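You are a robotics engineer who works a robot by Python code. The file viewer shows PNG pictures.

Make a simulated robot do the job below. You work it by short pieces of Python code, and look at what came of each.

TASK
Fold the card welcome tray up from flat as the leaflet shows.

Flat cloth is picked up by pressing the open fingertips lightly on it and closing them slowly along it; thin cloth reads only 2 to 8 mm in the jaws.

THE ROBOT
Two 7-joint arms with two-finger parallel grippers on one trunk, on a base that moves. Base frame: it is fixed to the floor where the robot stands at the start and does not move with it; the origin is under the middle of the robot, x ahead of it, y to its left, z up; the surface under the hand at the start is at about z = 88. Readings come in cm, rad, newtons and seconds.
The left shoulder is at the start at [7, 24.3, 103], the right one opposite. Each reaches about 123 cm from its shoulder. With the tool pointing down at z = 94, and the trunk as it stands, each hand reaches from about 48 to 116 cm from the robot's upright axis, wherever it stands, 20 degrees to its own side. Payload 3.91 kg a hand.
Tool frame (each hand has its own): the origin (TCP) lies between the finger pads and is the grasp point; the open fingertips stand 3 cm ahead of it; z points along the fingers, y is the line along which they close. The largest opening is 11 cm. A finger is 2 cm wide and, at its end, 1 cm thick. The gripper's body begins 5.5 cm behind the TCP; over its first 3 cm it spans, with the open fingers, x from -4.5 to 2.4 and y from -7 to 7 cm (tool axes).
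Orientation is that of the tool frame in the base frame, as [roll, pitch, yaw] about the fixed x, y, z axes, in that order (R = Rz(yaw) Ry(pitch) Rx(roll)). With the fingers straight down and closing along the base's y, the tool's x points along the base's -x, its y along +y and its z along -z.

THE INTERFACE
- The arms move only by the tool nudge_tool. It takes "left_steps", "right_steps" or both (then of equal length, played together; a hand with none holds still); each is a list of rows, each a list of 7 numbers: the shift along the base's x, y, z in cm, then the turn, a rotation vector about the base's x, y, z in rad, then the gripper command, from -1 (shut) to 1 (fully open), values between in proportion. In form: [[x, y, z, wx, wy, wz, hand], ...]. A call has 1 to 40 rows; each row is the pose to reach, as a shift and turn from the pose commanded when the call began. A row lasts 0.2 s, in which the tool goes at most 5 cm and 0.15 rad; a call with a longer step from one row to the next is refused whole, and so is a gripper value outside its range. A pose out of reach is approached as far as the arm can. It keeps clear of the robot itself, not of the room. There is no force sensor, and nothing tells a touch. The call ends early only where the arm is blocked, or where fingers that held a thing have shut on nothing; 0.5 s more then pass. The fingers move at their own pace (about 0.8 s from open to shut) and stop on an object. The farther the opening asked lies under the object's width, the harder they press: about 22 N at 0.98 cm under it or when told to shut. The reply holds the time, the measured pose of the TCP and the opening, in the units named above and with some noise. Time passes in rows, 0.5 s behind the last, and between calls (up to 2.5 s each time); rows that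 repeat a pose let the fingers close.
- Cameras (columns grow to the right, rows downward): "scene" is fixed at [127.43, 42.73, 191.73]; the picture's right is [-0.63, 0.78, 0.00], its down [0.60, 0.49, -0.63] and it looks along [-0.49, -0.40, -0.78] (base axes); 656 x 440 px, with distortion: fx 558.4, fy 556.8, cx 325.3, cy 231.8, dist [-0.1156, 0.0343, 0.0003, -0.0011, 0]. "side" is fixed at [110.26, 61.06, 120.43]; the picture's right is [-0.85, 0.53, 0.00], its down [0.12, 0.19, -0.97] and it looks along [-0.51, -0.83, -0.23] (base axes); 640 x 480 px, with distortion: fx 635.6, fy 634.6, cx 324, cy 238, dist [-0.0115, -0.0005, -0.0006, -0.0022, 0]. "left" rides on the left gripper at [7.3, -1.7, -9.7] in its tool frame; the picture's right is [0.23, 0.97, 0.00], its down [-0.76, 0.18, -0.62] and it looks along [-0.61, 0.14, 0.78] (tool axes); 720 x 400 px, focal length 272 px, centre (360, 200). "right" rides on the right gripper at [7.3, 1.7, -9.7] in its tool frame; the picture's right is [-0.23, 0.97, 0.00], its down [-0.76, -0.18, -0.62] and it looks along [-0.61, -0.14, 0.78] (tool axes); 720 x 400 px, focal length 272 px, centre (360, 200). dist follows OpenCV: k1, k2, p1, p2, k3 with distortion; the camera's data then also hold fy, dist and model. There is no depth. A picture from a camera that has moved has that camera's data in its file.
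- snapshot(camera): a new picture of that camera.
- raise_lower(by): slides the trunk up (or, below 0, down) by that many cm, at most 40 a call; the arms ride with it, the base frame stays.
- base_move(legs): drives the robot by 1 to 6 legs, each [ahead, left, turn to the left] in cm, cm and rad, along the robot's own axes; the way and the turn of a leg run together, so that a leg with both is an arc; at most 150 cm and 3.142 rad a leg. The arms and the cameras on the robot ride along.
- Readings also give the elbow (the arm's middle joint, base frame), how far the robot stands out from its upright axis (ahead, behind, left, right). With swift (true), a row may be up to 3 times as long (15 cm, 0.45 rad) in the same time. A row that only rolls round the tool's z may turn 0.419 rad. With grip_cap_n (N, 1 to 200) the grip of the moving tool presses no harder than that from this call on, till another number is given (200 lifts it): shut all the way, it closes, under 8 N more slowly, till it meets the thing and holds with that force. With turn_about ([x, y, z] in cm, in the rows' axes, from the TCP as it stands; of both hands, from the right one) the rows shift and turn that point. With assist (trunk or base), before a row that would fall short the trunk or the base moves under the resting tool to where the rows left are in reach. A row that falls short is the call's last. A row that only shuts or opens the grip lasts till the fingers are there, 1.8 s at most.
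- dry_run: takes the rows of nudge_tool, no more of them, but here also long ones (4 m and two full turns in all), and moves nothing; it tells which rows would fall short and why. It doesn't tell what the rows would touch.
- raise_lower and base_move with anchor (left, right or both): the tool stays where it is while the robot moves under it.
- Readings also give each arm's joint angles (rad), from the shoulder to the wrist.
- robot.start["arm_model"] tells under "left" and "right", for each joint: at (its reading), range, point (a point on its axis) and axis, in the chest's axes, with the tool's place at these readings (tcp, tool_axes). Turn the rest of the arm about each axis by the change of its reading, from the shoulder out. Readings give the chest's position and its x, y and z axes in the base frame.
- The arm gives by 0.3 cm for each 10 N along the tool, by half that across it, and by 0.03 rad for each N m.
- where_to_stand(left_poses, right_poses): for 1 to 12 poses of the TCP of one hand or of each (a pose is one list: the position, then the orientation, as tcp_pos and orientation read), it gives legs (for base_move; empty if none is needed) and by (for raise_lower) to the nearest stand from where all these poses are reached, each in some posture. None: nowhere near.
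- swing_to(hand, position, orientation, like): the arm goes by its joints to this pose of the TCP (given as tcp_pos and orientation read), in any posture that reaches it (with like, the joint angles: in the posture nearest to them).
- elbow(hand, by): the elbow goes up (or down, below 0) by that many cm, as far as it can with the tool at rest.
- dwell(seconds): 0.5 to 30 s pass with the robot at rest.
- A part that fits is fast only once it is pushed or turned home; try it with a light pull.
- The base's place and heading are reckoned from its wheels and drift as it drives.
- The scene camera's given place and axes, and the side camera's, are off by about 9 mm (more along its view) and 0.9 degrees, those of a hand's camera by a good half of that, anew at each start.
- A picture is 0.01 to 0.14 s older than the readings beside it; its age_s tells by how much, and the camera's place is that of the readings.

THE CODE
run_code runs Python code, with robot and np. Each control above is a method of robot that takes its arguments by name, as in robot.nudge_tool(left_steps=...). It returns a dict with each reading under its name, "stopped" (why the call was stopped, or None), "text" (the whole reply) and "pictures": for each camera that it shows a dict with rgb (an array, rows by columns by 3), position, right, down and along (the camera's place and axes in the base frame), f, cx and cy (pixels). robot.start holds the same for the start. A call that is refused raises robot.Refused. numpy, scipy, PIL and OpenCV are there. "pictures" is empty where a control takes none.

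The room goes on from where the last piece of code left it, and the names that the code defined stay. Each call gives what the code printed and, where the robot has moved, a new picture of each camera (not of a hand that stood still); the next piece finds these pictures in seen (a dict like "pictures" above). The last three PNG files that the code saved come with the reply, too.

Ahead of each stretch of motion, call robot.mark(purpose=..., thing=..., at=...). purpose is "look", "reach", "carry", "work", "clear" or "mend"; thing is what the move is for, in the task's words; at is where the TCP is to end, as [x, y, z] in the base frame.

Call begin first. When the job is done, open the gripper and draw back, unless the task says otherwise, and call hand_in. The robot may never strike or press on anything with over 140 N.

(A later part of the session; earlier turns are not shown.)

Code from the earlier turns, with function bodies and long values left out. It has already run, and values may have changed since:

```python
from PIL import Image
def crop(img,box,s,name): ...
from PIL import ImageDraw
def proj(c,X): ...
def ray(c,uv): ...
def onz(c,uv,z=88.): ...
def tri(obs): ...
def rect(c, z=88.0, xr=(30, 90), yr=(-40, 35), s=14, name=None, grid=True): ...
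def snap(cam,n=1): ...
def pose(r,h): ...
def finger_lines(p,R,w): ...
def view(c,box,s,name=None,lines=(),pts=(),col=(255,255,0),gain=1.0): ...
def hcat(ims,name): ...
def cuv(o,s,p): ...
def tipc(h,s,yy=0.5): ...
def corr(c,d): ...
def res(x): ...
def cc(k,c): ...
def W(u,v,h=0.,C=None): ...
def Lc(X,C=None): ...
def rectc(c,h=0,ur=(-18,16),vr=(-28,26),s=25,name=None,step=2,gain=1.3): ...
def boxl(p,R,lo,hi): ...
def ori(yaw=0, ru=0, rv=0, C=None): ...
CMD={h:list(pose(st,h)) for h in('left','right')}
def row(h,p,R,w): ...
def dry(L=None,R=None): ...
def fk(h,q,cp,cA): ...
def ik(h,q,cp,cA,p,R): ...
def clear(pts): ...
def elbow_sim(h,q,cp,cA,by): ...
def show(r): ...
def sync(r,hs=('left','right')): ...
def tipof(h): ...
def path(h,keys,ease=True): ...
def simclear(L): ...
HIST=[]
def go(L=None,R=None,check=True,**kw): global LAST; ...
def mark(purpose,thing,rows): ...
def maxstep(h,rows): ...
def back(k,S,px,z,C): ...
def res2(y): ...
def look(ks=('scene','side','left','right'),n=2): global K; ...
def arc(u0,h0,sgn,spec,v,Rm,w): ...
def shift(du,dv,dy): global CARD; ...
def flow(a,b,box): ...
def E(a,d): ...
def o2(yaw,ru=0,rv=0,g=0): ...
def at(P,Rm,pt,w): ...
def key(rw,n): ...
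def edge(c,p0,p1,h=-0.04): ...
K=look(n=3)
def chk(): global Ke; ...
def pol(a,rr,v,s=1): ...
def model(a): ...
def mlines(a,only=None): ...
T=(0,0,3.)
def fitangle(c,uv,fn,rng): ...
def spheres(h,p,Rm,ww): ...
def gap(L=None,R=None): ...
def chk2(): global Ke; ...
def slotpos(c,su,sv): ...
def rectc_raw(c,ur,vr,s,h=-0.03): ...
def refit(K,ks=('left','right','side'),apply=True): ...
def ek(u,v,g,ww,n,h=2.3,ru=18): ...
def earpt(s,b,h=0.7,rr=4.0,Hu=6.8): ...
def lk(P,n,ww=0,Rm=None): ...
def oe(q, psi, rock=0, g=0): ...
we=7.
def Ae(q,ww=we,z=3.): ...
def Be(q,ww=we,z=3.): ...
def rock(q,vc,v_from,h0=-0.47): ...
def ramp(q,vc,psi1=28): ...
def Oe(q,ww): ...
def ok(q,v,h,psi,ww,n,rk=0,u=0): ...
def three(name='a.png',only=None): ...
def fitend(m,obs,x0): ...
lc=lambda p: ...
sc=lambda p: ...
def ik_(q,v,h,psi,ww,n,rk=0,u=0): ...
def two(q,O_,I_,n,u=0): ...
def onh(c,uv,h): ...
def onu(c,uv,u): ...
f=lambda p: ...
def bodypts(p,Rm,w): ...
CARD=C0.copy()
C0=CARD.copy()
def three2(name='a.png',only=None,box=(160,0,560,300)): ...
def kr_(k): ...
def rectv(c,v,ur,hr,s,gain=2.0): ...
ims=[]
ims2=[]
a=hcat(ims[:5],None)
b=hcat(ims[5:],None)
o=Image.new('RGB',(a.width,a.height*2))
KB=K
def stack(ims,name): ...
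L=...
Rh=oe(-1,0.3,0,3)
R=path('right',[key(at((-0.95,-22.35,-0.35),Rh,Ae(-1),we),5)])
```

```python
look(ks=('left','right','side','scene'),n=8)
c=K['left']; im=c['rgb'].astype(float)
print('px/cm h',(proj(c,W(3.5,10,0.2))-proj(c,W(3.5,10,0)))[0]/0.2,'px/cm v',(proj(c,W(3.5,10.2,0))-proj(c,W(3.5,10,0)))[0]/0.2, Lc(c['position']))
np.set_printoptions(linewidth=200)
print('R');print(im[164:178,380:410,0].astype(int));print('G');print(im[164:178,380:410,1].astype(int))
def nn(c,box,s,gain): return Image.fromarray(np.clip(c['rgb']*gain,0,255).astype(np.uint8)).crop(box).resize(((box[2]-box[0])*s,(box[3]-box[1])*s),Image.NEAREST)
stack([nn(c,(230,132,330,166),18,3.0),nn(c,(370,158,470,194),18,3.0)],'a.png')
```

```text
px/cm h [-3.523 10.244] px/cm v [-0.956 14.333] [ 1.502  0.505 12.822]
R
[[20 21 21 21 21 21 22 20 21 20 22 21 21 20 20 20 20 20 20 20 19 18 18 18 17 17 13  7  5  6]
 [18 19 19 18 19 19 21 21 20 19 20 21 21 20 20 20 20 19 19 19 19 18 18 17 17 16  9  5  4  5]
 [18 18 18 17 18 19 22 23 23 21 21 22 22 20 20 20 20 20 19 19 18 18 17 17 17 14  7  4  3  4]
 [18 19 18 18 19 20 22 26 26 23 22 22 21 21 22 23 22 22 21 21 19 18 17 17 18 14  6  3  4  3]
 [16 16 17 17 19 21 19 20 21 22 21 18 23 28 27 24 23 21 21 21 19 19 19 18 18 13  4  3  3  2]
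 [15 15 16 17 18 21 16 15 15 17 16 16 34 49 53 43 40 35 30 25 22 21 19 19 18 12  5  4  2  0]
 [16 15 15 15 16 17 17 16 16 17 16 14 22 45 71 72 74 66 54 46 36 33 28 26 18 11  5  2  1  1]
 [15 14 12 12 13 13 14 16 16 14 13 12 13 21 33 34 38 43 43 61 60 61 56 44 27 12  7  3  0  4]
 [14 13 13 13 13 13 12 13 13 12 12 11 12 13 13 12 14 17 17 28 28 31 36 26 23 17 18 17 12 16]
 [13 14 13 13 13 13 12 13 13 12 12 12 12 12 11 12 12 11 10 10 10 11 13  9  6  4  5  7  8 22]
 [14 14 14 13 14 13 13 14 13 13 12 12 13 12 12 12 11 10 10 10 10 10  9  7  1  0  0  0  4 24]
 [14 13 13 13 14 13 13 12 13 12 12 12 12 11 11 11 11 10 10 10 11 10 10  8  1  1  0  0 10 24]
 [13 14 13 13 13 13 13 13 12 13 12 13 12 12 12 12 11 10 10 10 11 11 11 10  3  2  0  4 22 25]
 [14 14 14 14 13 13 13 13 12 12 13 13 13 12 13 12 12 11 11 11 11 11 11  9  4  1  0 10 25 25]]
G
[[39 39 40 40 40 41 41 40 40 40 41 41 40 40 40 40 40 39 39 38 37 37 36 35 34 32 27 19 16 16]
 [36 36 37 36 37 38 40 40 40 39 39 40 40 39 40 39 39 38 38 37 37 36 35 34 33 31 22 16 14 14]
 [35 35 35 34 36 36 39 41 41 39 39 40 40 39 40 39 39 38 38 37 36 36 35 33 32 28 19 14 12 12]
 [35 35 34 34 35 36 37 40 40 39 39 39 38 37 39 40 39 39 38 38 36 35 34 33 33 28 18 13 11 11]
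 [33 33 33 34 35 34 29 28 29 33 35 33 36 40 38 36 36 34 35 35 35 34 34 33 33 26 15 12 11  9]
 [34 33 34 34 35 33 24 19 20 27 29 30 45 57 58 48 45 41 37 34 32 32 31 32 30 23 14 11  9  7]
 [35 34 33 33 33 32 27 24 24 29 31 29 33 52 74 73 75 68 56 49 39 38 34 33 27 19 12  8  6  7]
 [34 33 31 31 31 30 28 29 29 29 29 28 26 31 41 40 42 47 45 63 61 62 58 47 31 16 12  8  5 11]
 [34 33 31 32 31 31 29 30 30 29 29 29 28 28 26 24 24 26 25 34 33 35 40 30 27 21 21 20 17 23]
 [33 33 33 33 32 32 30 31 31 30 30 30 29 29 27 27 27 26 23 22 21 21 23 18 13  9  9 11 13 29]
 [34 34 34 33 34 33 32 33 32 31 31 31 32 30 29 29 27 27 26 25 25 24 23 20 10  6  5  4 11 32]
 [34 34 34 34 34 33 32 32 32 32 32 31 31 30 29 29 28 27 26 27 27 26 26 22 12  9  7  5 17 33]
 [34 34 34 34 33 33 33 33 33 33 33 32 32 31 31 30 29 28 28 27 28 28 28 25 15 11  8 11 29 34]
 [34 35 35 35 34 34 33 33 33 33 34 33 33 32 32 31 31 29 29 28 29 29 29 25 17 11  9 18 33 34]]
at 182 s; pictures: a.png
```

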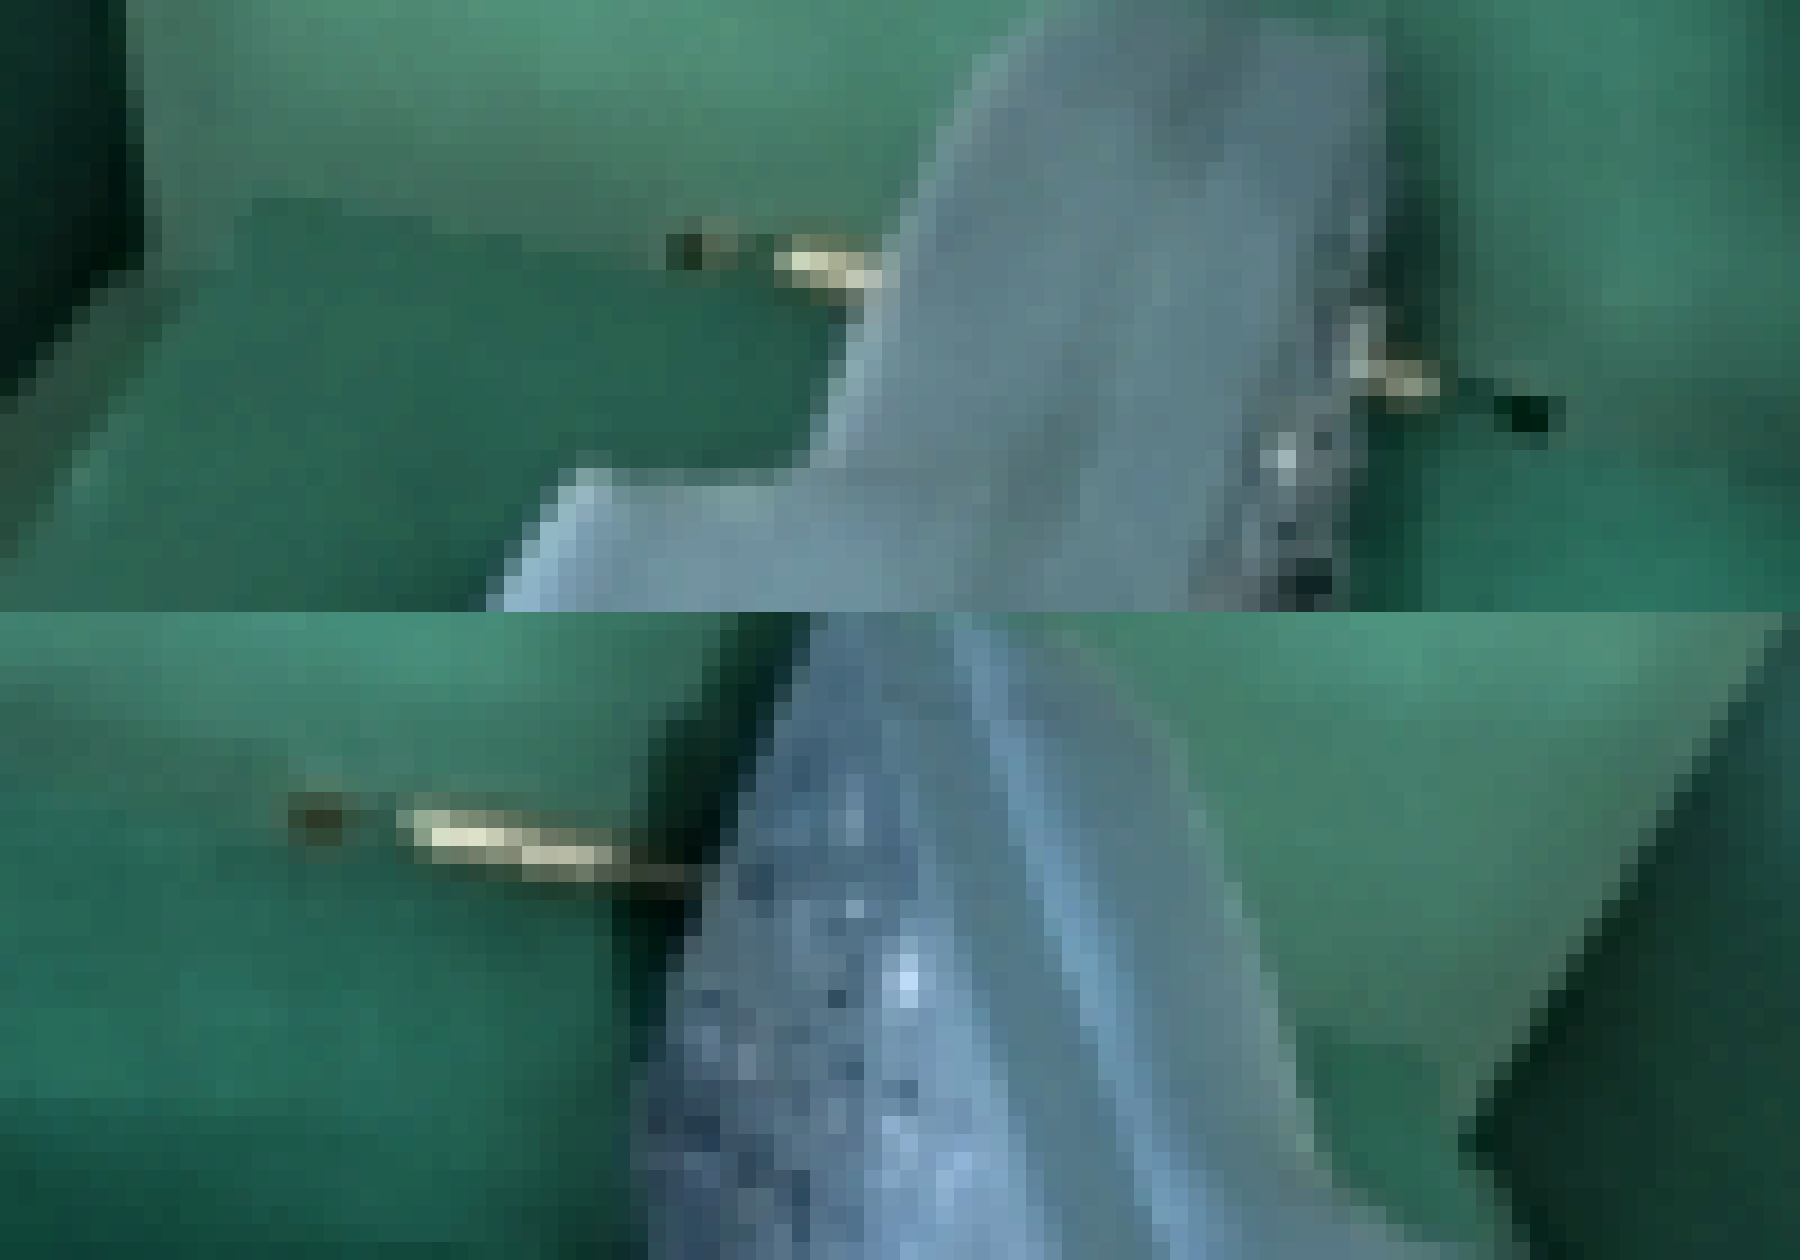

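```python
KC=K
L=path('left',[key(at((0.1,9.55,1.25),o2(90,7),T,5.5),2),key(at((0.1,9.85,0.85),o2(90,7),T,5.5),3)])
R=path('right',[key(at((-0.9,-22.35,-0.8),oe(-1,-0.3,0,3),Ae(-1),we),2)])
mark('work','left inner wall, out against the ears',L)
go(L,R)
look(n=6)
stack([view(k['left'],(220,110,500,200),6,gain=2.4) for k in (KC,K)],'a.png')
stack([view(k['side'],(245,425,345,465),16,gain=2.0) for k in (KC,K)],'b.png')
```

```text
stopped: None t 183.5
left tcp [83.48 18.64 92.08] err [ 0.102 -0.537  0.032] [-0.01  -0.001 -0.002] w 5.58 tip(card) [0.22  9.285 0.879] 
    q [ 1.588  0.536 -2.147  1.518 -1.606  1.091 -0.588] elbow [54.86, 49.28, 138.44] signclear 15.1
right tcp [82.92 -8.79 91.17] err [0.079 0.401 0.768] [ 0.023 -0.001  0.003] w 7.02 tip(card) [  0.302 -18.433  -0.05 ] 
    q [ 1.358  0.51  -1.801  1.494 -1.74   1.204 -2.033] elbow [54.86, -47.62, 128.58] signclear 32.4
at 183 s; pictures: scene, left, side, a.png, b.png
```

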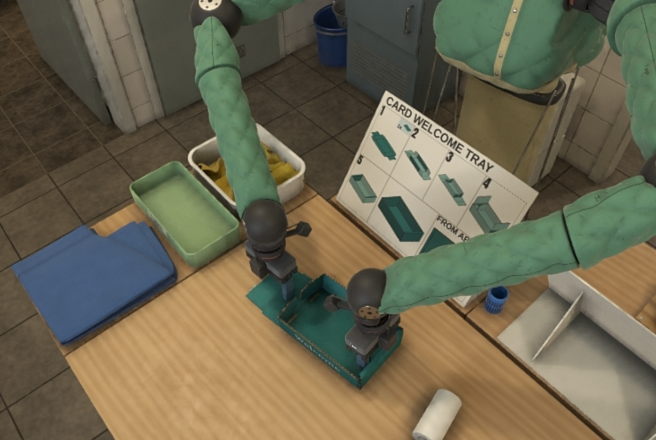

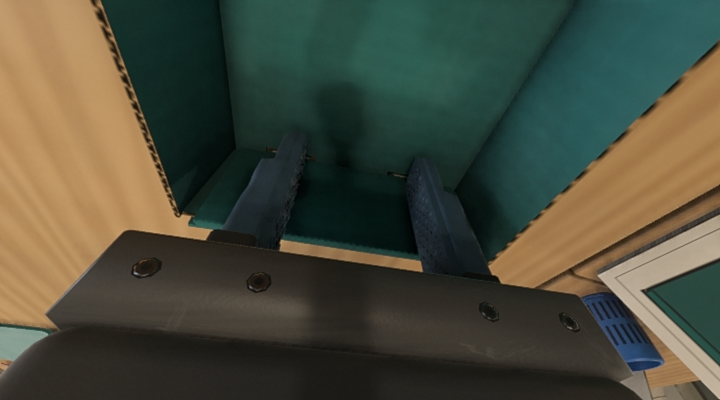

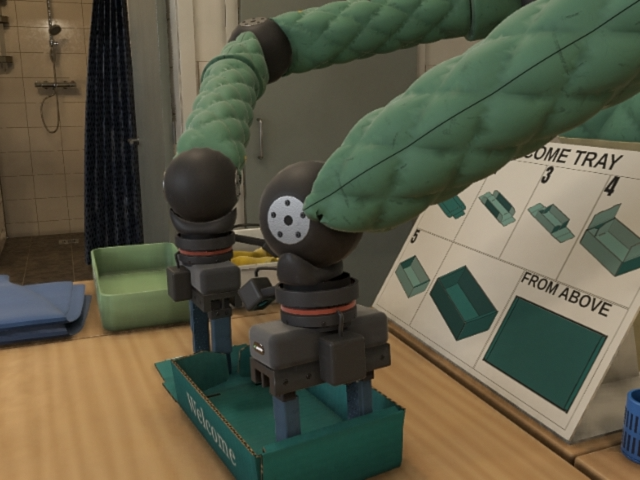

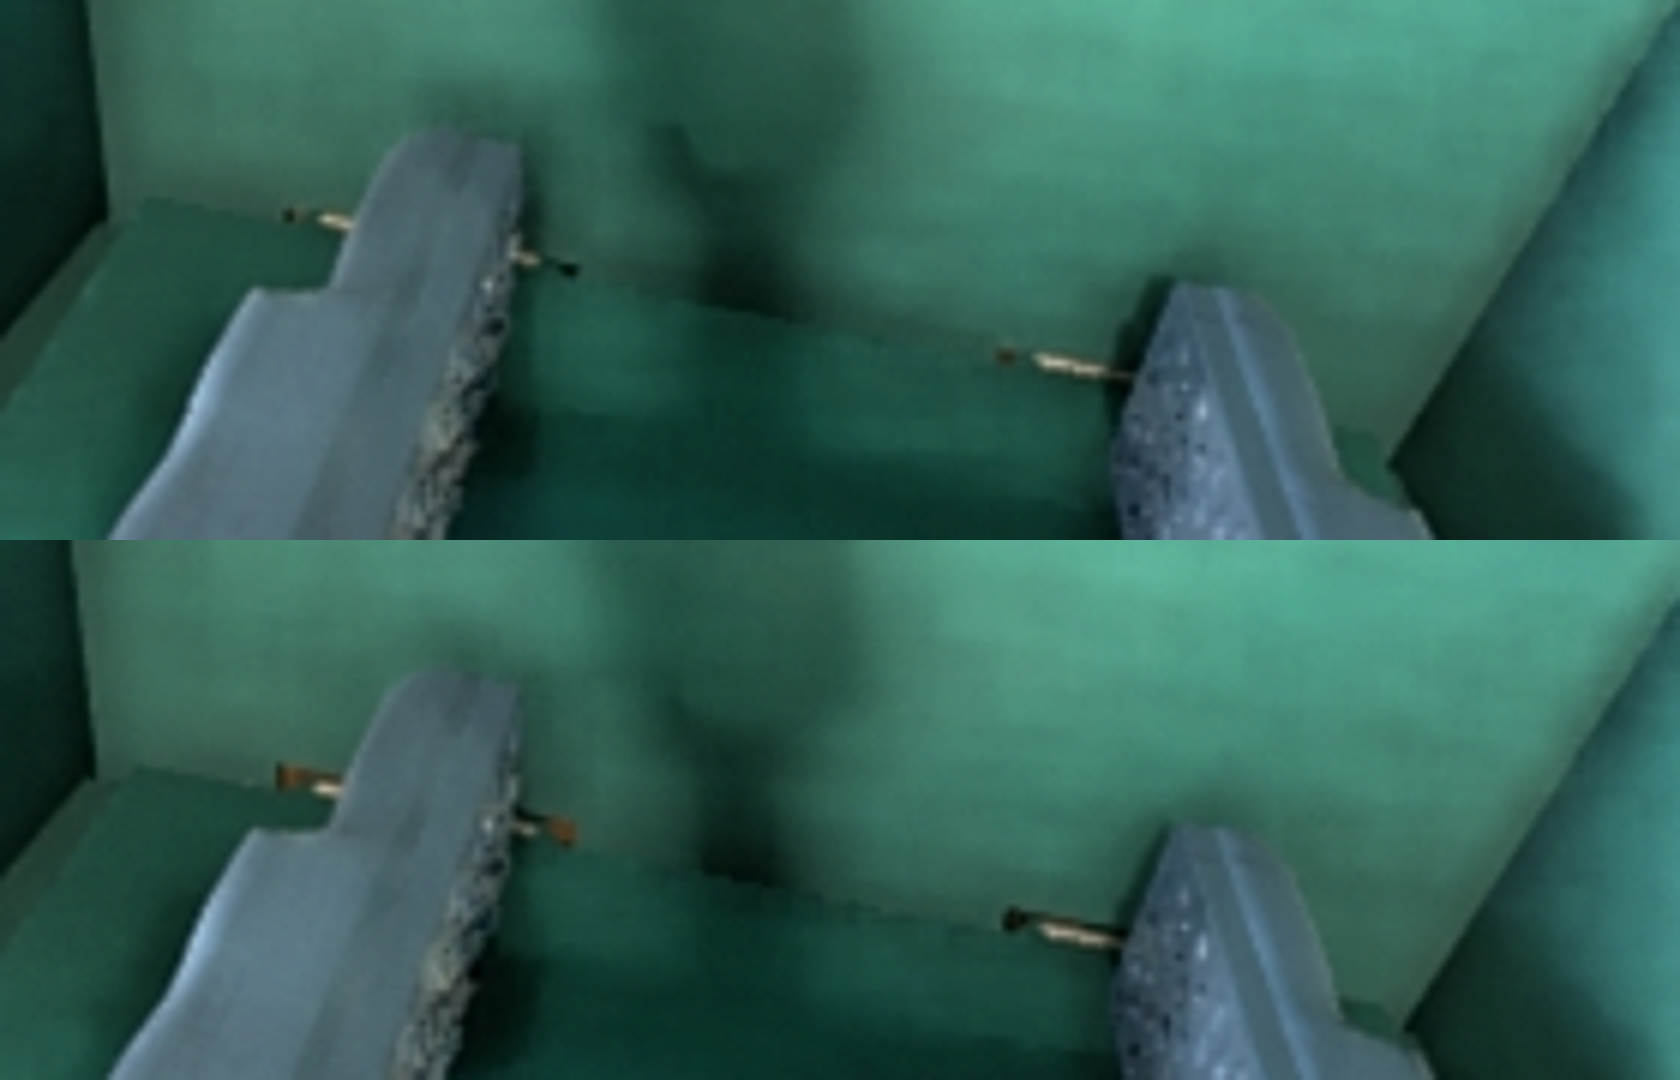

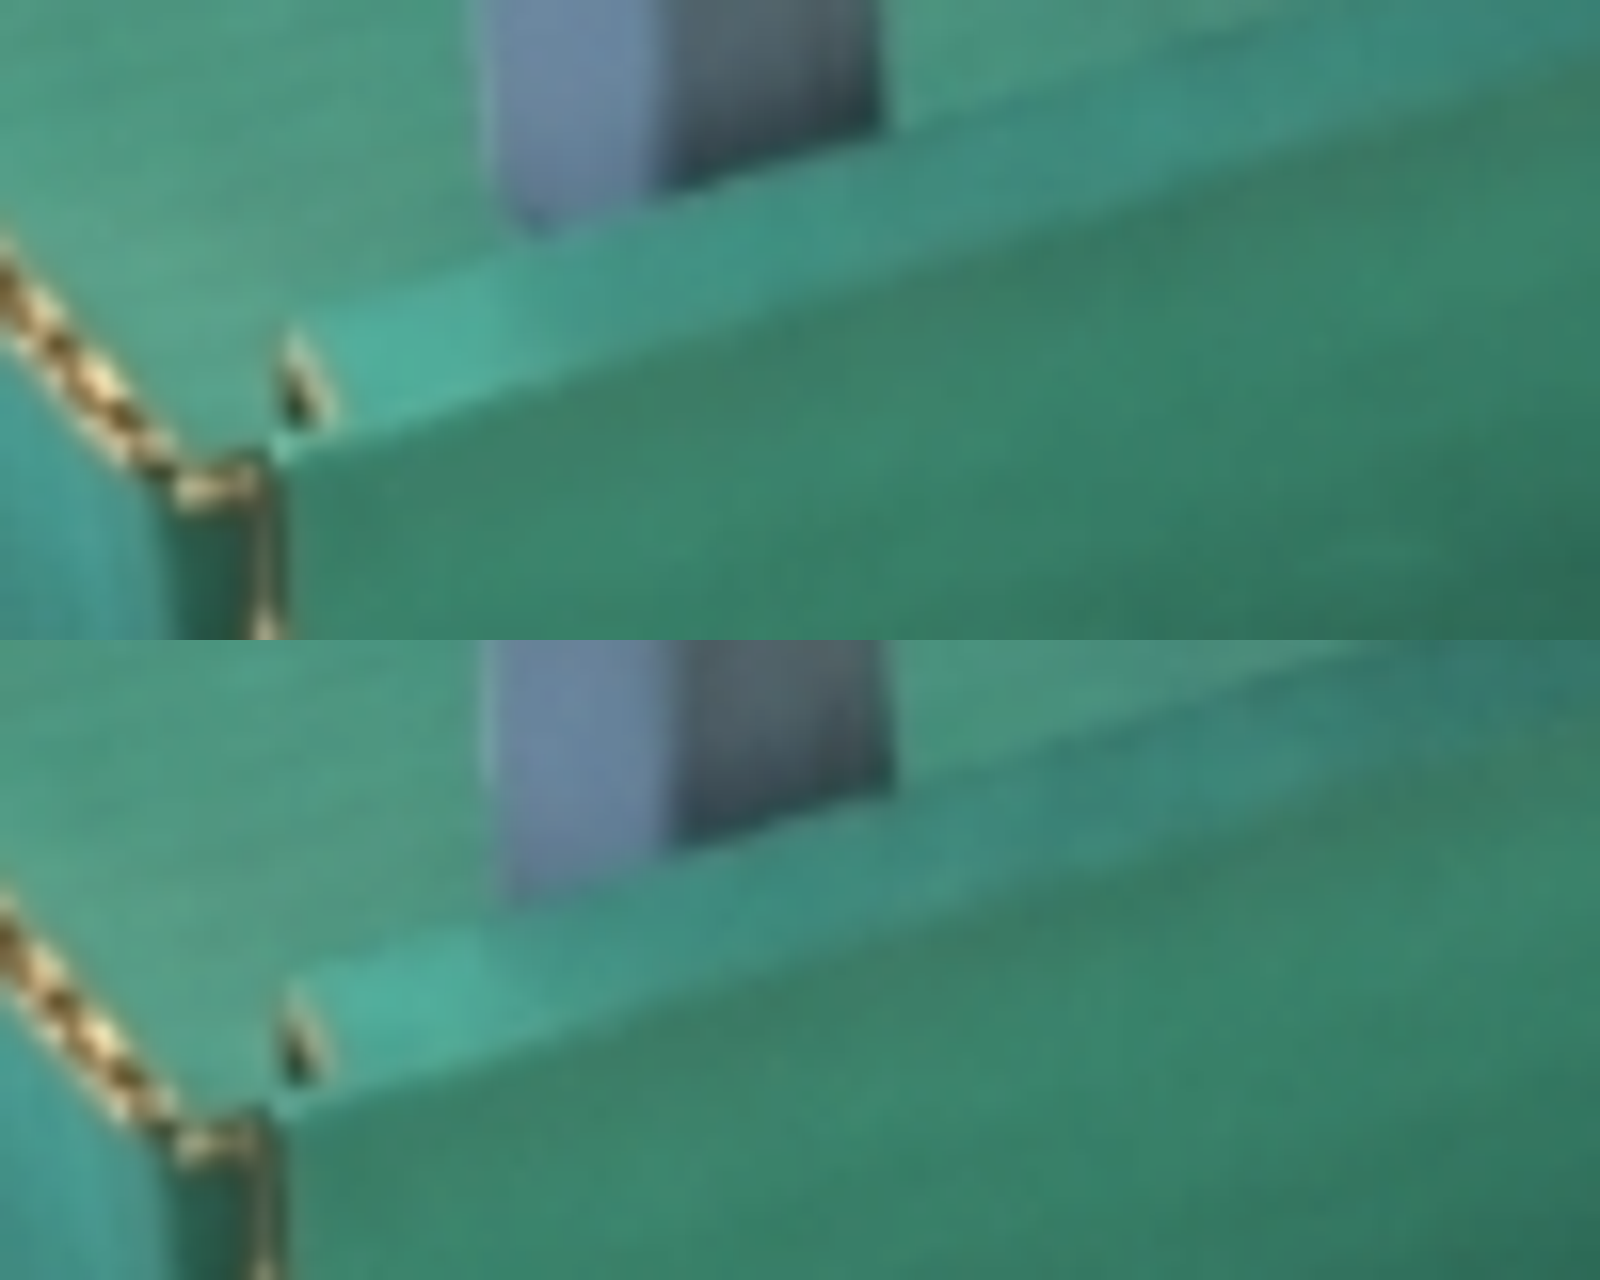

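```python
KD=K
L=path('left',[key(at((0.1,9.2,0.6),o2(90,6),T,5.5),3),key(at((0.1,7.6,0.9),o2(90,0),T,4.5),2)])
mark('reach','tray floor, to hold it',L)
go(L)
look(n=6)
stack([view(KD['left'],(220,120,500,210),6,gain=2.4),view(K['left'],(220,130,500,240),6,gain=2.4)],'a.png')
stack([view(k['side'],(245,425,345,465),16,gain=2.0) for k in (KD,K)],'b.png')
```

```text
stopped: None t 185.5
left tcp [83.39 17.28 92.03] err [ 0.057 -0.014 -0.09 ] [ 0.002  0.001 -0.003] w 4.47 tip(card) [0.155 7.594 0.81 ] 
    q [ 1.559  0.559 -2.098  1.52  -1.564  1.035 -0.63 ] elbow [54.52, 50.22, 137.2] signclear 14.0
right tcp [82.92 -8.76 91.18] err [0.079 0.431 0.778] [ 0.021 -0.002  0.002] w 6.99 tip(card) [  0.304 -18.409  -0.04 ] 
    q [ 1.36   0.511 -1.801  1.494 -1.74   1.206 -2.033] elbow [54.86, -47.62, 128.58] signclear 32.3
at 186 s; pictures: scene, left, side, a.png, b.png
```

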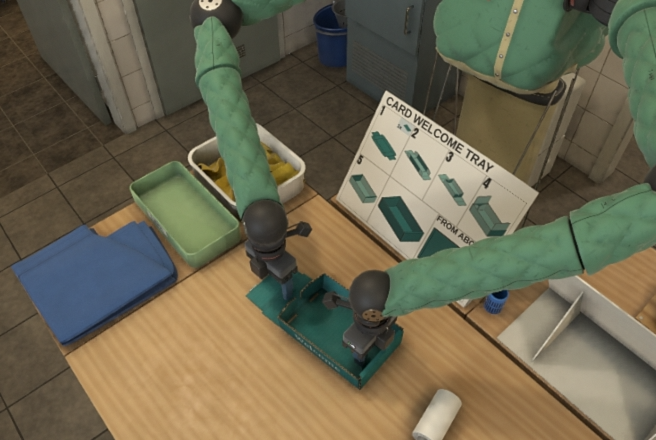

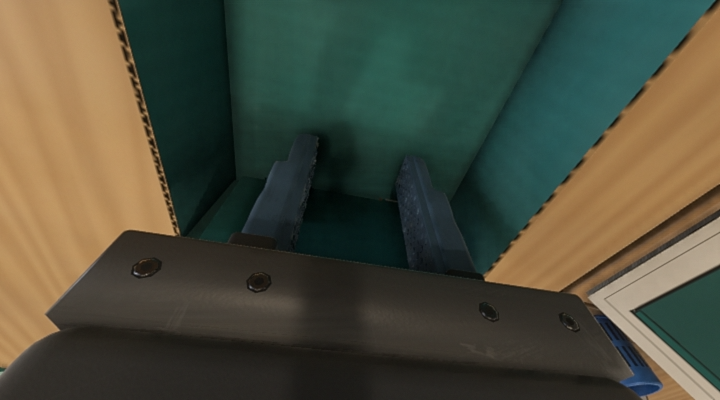

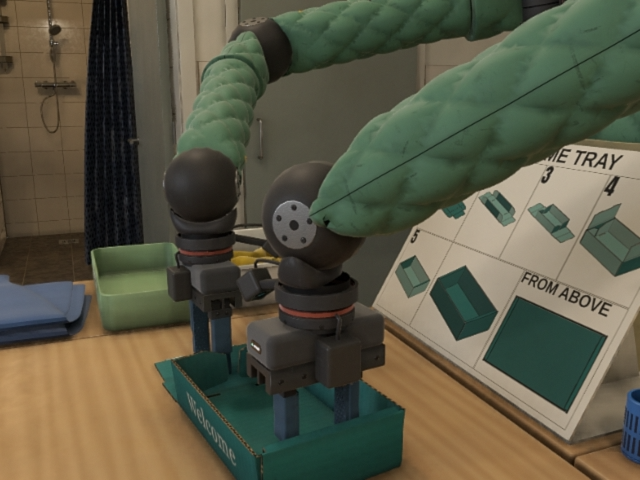

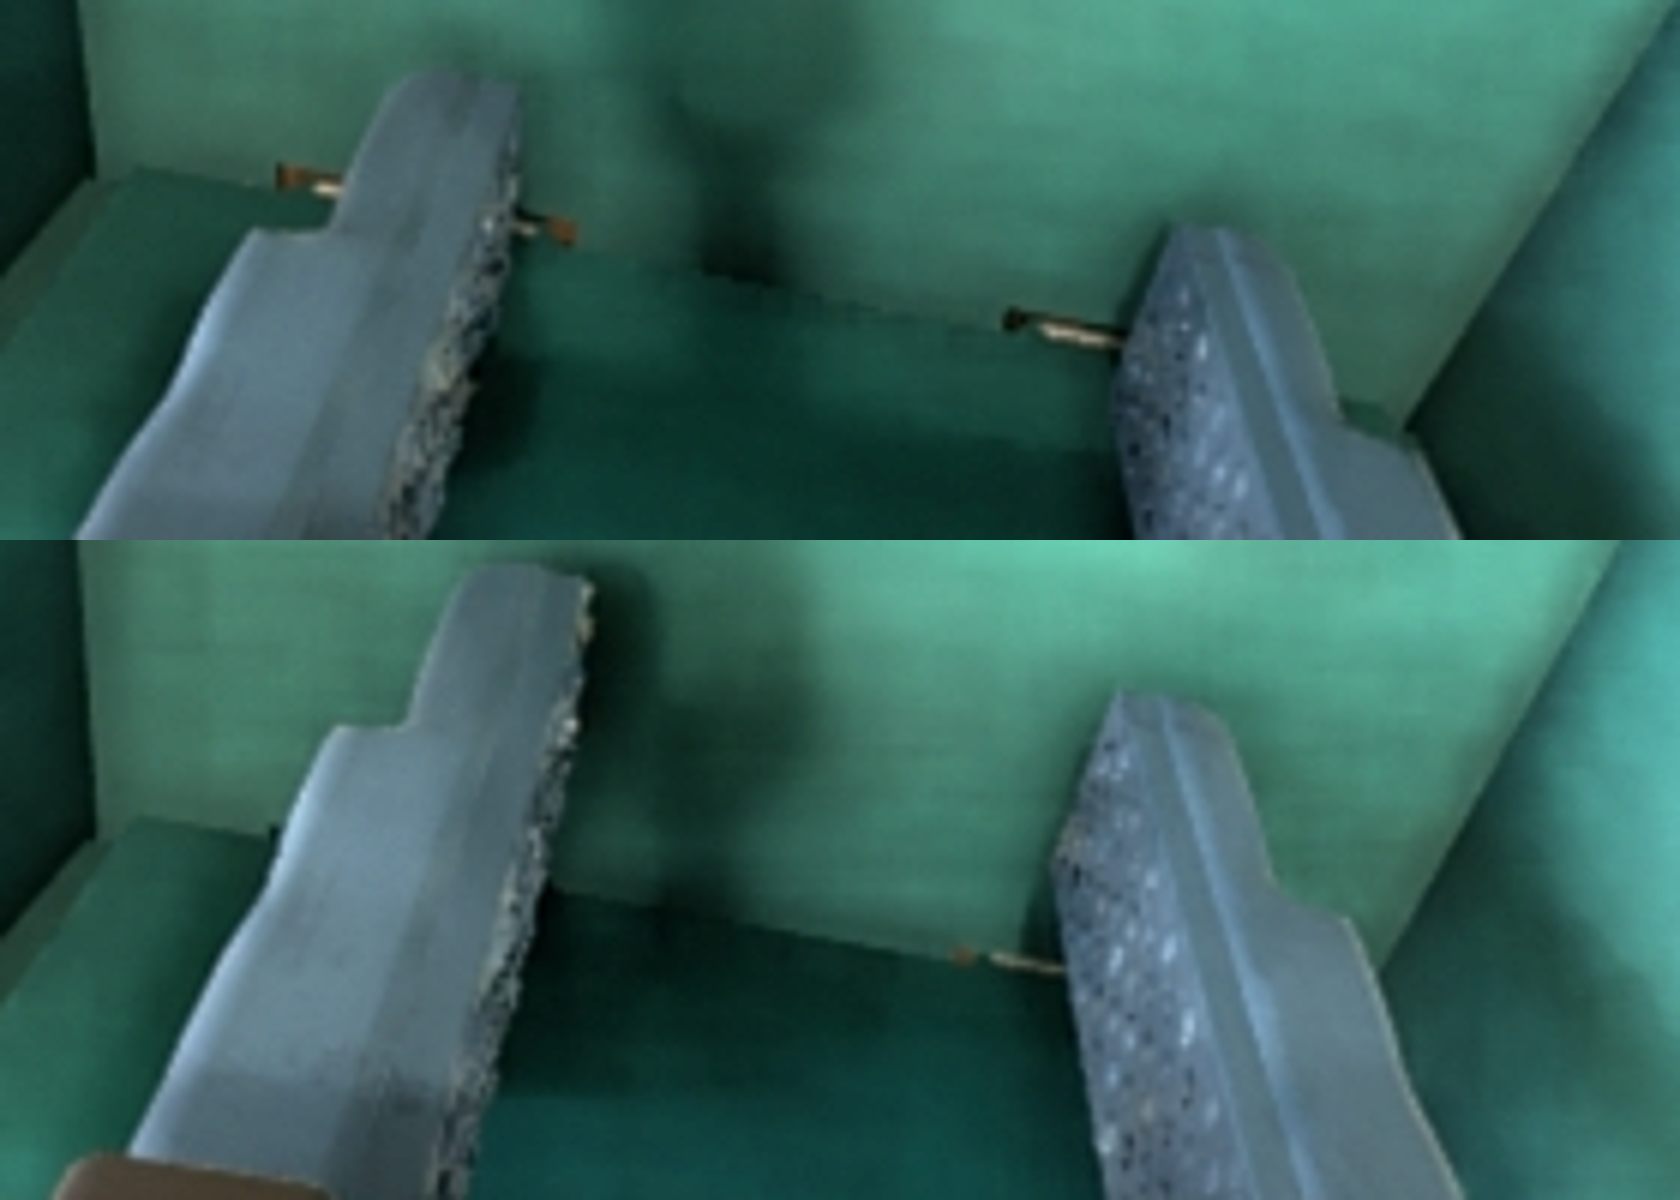

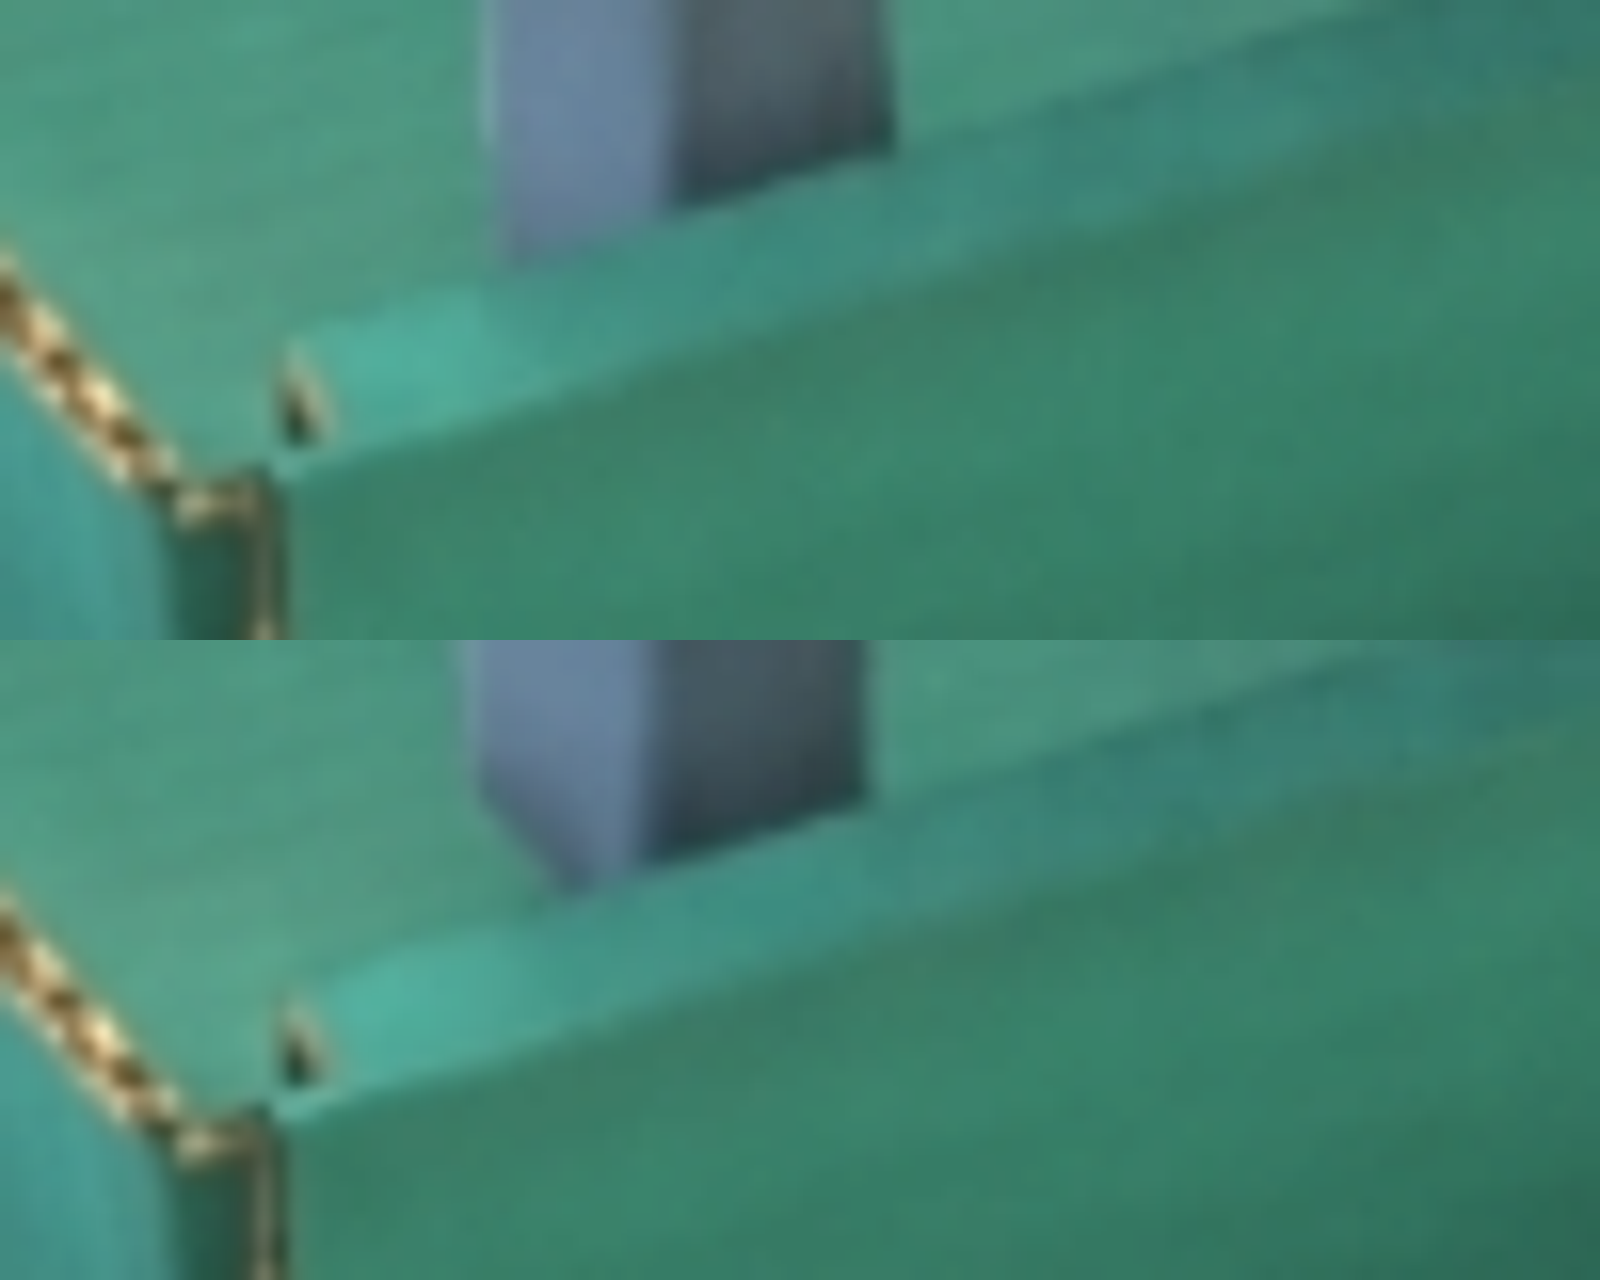

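```python
c=K['left']; im=c['rgb'].astype(float)
print('px/cm h',(proj(c,W(-3.5,10,0.2))-proj(c,W(-3.5,10,0)))[0]/0.2,'px/cm v',(proj(c,W(-3.5,10.2,0))-proj(c,W(-3.5,10,0)))[0]/0.2, Lc(c['position']))
print('R');print(im[194:207,374:400,0].astype(int));print('G');print(im[194:207,374:400,1].astype(int))
stack([nn(KC['left'],(366,160,426,180),24,3.0),nn(KD['left'],(366,164,426,184),24,3.0),nn(c,(358,190,418,210),24,3.0)],'a.png')
for u in(-5.5,-1.5,-1): print(edge(K['right'],(u,-20.5),(u,-22.4)))
```

```text
px/cm h [ 2.118 10.114] px/cm v [-5.253 12.307] [ 1.561  0.498 13.2  ]
R
[[20 20 21 20 20 21 21 21 21 21 21 20 19 18 17 17 10  5  3  4  5  2  6 25 30 25]
 [17 19 18 19 19 20 21 21 21 21 21 19 19 18 17 15  8  4  3  4  4  2  8 25 26 27]
 [17 18 18 18 18 21 22 22 22 20 20 19 19 18 18 16  8  4  3  4  4  2  5 24 22 27]
 [17 18 18 18 20 22 25 26 24 22 20 20 19 19 19 16  7  4  3  4  5  1  4 22 28 29]
 [17 19 19 19 23 25 28 28 27 21 20 25 28 25 22 16  8  4  2  3  4  2  3 18 30 30]
 [11 15 16 18 23 25 27 27 20 11 13 33 44 39 34 26 18 13  9  6  5  3  0 14 30 30]
 [ 7  7  7  8 12 17 20 19 14  7  6 16 27 31 38 34 34 31 24 19 15 14  8 14 30 32]
 [ 6  6  6  6  8  9 10 10  8  7  6  5  8 10 15 13 14 17 16 23 27 30 28 24 33 33]
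 [ 6  6  5  6  6  6  6  6  6  6  6  5  5  4  4  3  2  3  3  7 10 11  9 13 29 32]
 [ 6  5  5  6  6  5  6  5  5  5  5  4  5  4  4  3  3  2  2  2  2  2  1  4 24 32]
 [ 6  6  5  6  5  6  6  5  6  5  6  6  5  5  4  3  2  2  2  2  2  2  1  1 19 32]
 [ 5  5  5  5  5  6  6  6  5  5  5  5  4  5  4  3  2  2  2  2  2  2  1  2 19 36]
 [ 5  6  6  6  5  6  6  5  5  4  4  5  5  4  4  4  3  1  2  2  2  2  1  2 19 38]]
G
[[38 38 39 40 39 40 40 40 40 40 40 39 38 36 35 34 24 17 13 14 15 11 16 35 40 36]
 [35 36 36 37 37 38 39 39 39 39 39 38 37 36 34 31 21 15 13 13 14 11 18 35 37 38]
 [34 34 35 35 35 37 39 39 39 38 37 36 36 35 34 31 20 15 12 12 13 10 14 34 33 39]
 [33 35 35 34 34 34 37 38 39 38 37 36 34 34 34 30 19 14 12 12 13 10 12 31 39 41]
 [33 35 35 34 34 32 32 35 38 36 35 38 40 36 34 28 18 12 10 10 12 10 11 27 41 41]
 [27 31 32 32 34 29 28 30 29 23 26 44 51 45 42 33 25 20 15 12 12 10  7 22 40 41]
 [22 24 24 24 25 25 25 26 23 20 20 27 35 38 43 40 39 35 29 24 20 19 14 21 40 43]
 [22 23 24 23 23 22 22 22 21 21 20 18 19 19 22 20 20 22 21 28 32 35 33 31 43 44]
 [22 23 23 23 22 22 22 22 21 21 20 20 18 16 15 13 11 10 10 13 15 16 15 21 39 43]
 [22 22 22 22 22 22 22 21 21 21 21 19 19 17 16 14 13 11 10 10  9  9  8 13 34 43]
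 [22 22 22 22 22 22 22 22 22 21 21 21 20 19 17 15 13 12 11 11 10 11 10 10 29 43]
 [21 21 21 22 22 22 22 22 22 21 21 21 19 19 17 16 14 13 12 11 11 11 10 11 29 46]
 [22 22 23 22 22 22 22 22 22 21 21 21 21 19 18 17 14 12 12 12 11 11 10 12 29 48]]
[ -5.5   -21.464]
[ -1.5   -21.474]
[ -1.    -21.455]
at 186 s; pictures: a.png
```

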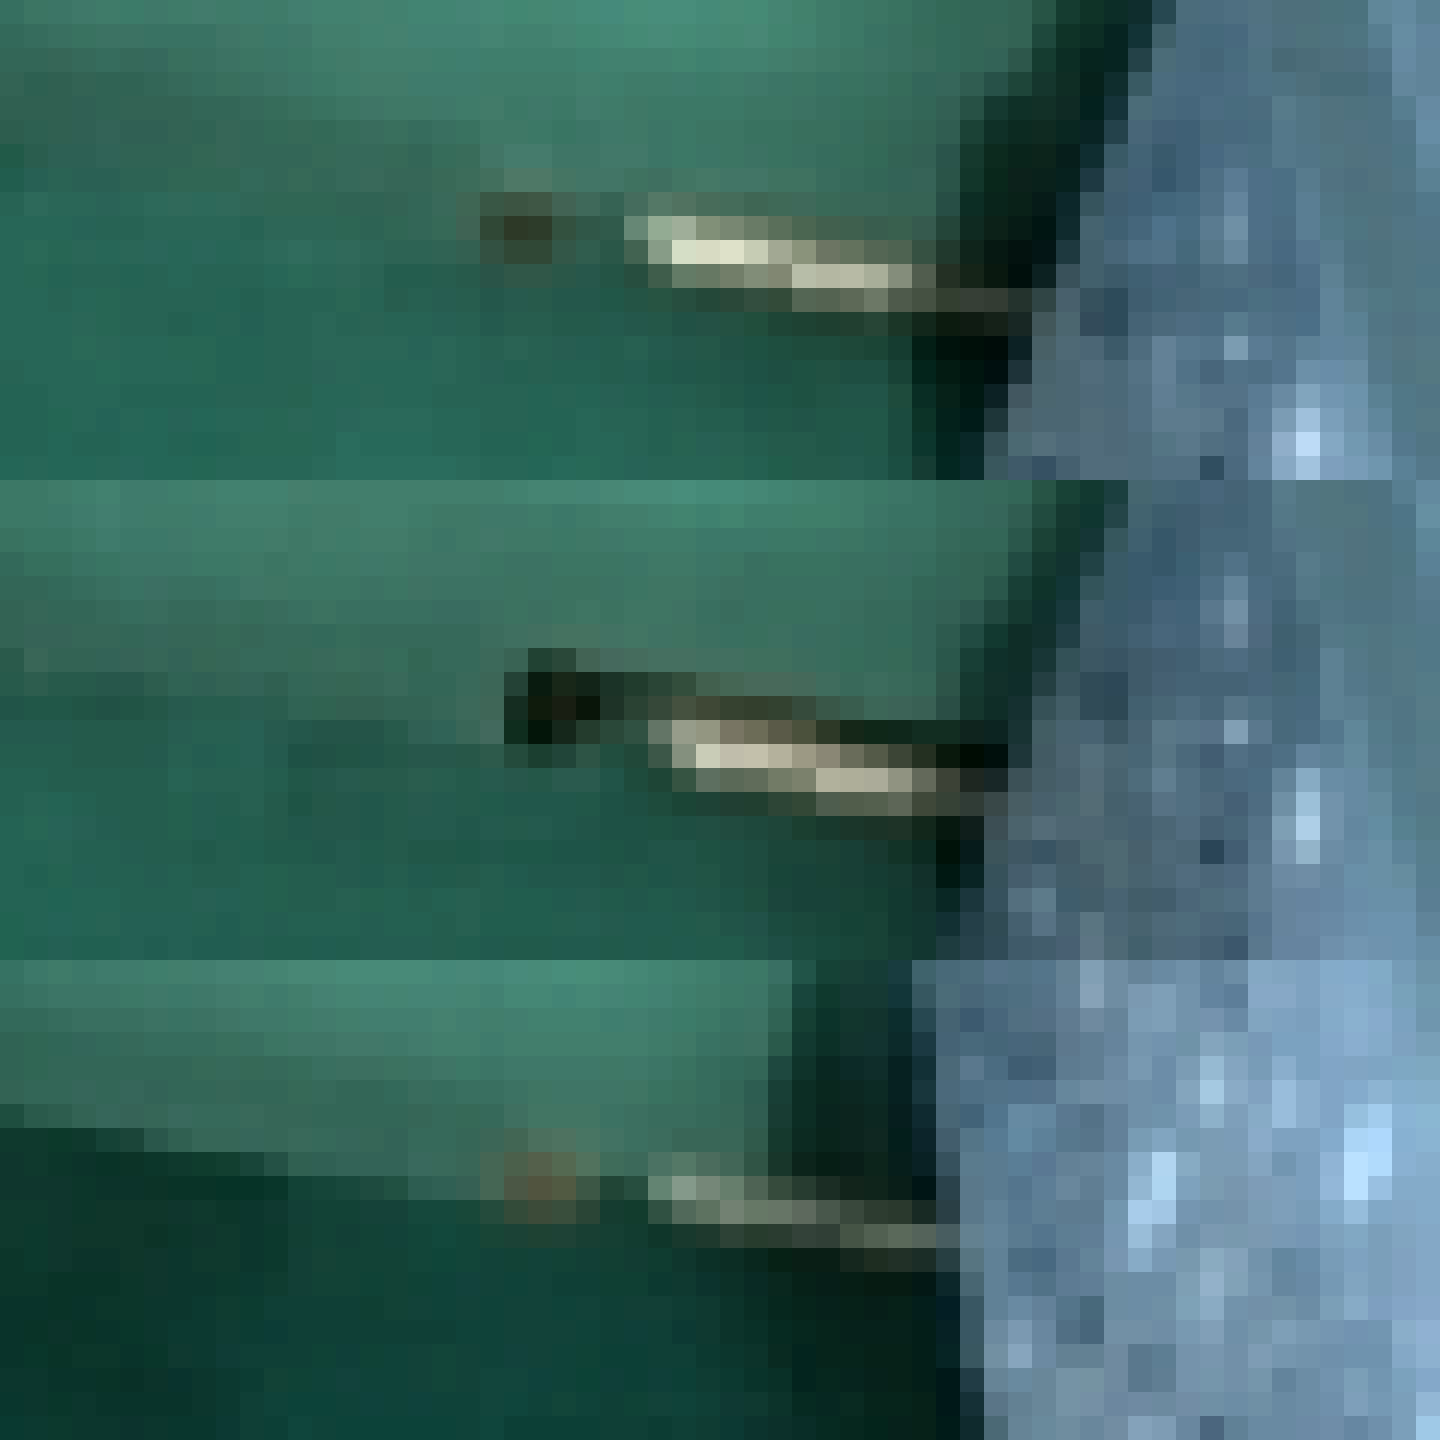

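```python
print(onh(K['left'],(380.0,199.0),0), onh(KD['left'],(387.6,172.8),0), onh(KD['left'],(220+577/6-.5,120+222/6-.5),0),onh(KD['left'],(220+278/6-.5,120+165/6-.5),0))
rectc(K['right'],0,(-8,8),(-24,-10),s=70,name='a.png',step=1,gain=1.4)
```

```text
[-1.97  10.523  0.   ] [-1.878 10.443  0.   ] [ 2.357 10.292  0.   ] [ 5.087 10.313  0.   ]
at 186 s; pictures: a.png
```

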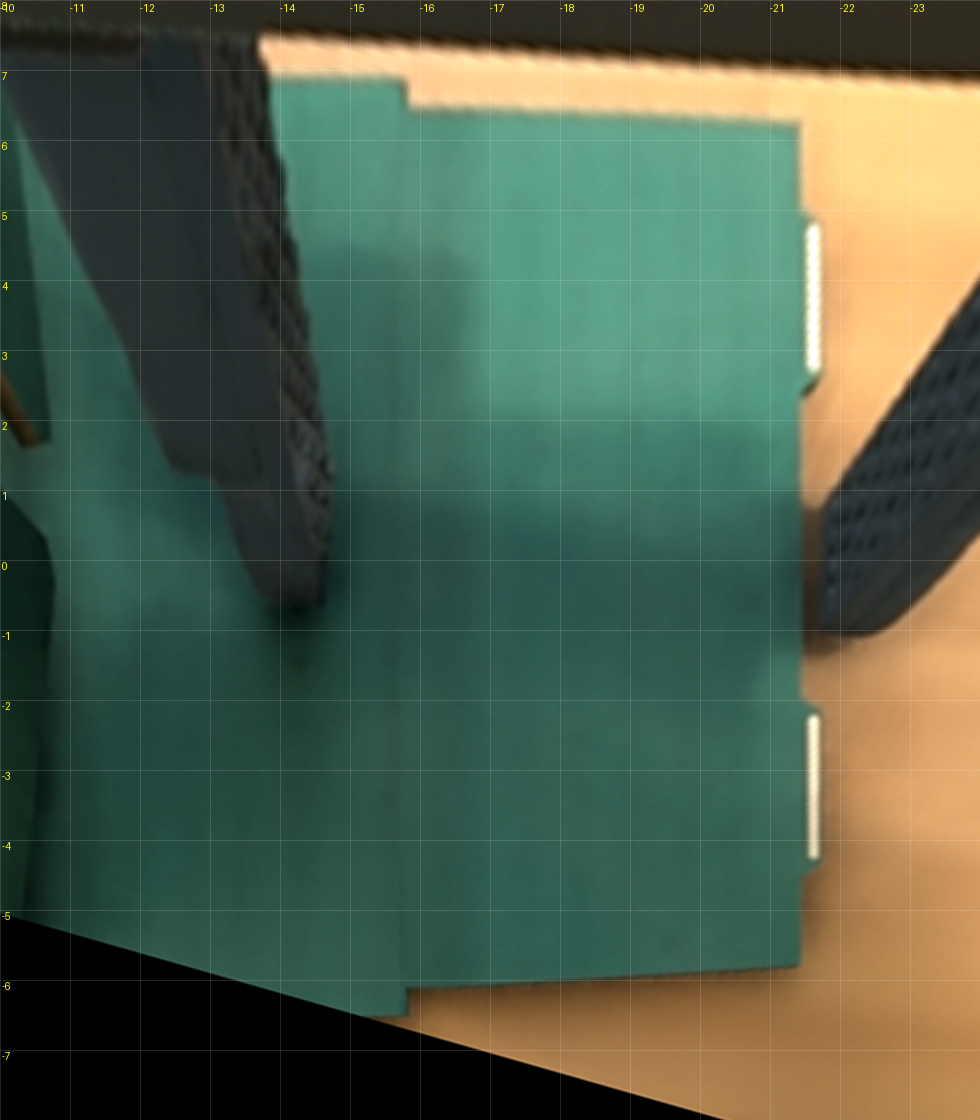

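```python
shift(0.22,0.35,0)
L=path('left',[key(at((0,4.0,1.1),o2(90,-19),T,4.5),3),key(at((0,3.3,-0.12),o2(90,-22),T,4.5),3)])
Re=oe(-1,2.1,-0.5,3)
R=[tuple(CMD['right'])]*3+path('right',[key(at((-0.95,-22.3,-0.47),Re,Ae(-1),we),4)])+rock(-1,21.3,22.3)
print(maxstep('left',L),maxstep('right',R),gap(L,R),simclear(L))
mark('work','right end flap, lift its edge while the left hand holds the floor',R)
go(L,R)
look(n=3)
three2(only=['R0','R1','R2','floor'])
```

```text
(np.float64(1.0284439384028032), 0.1529660620518936) (np.float64(0.6172225181395641), 0.14630450924475974) 10.53 8.944202045764756
Traceback (most recent call last):
  File "code93", line 8, in <module>
    go(L,R)
    ~~^^^^^
  File "code12", line 34, in go
    r=robot.nudge_tool(**kw)
Refused: row 2 steps farther than a row can; nothing moved
at 186 s; pictures: scene, side
```

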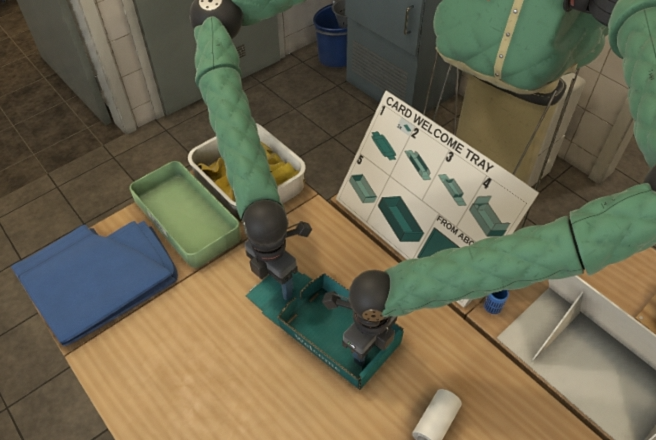

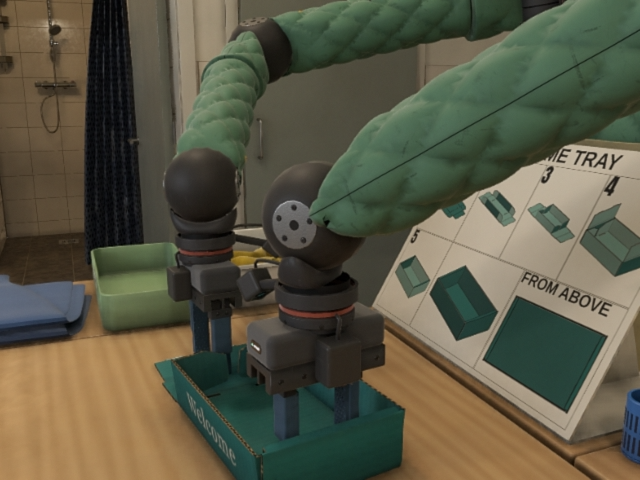

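```python
L=path('left',[key(at((0,3.7,1.1),o2(90,-18),T,4.5),4),key(at((0,3.3,-0.15),o2(90,-20),T,4.5),3)])
R=[tuple(CMD['right'])]*3+path('right',[key(at((-0.95,-22.3,-0.47),Re,Ae(-1),we),5)])+rock(-1,21.3,22.3)
print(maxstep('left',L),maxstep('right',R),gap(L,R),simclear(L))
mark('work','right end flap, lift its edge while the left hand holds the floor',R)
go(L,R)
look(n=3)
three2(only=['R0','R1','R2','floor'])
```

```text
(np.float64(0.8935434812443306), 0.10676870433425989) (np.float64(0.6172225181395641), 0.14630450924475974) 10.17 9.49519865533389
stopped: None t 188.9
left tcp [83.58 14.49 91.42] err [0.196 0.122 0.531] [0.009 0.001 0.003] w 4.47 tip(card) [0.191 3.453 0.372] 
    q [ 1.436  0.637 -1.934  1.499 -1.384  0.869 -0.841] elbow [51.92, 53.57, 132.44] signclear 10.3
right tcp [83.21 -8.55 91.78] err [-0.074 -0.307  0.091] [-0.018  0.    -0.009] w 7.07 tip(card) [ -0.224 -18.241   0.639] 
    q [ 1.321  0.494 -1.726  1.381 -1.51   1.285 -2.314] elbow [54.74, -46.68, 126.43] signclear 31.5
at 189 s; pictures: scene, right, left, side, a.png
```

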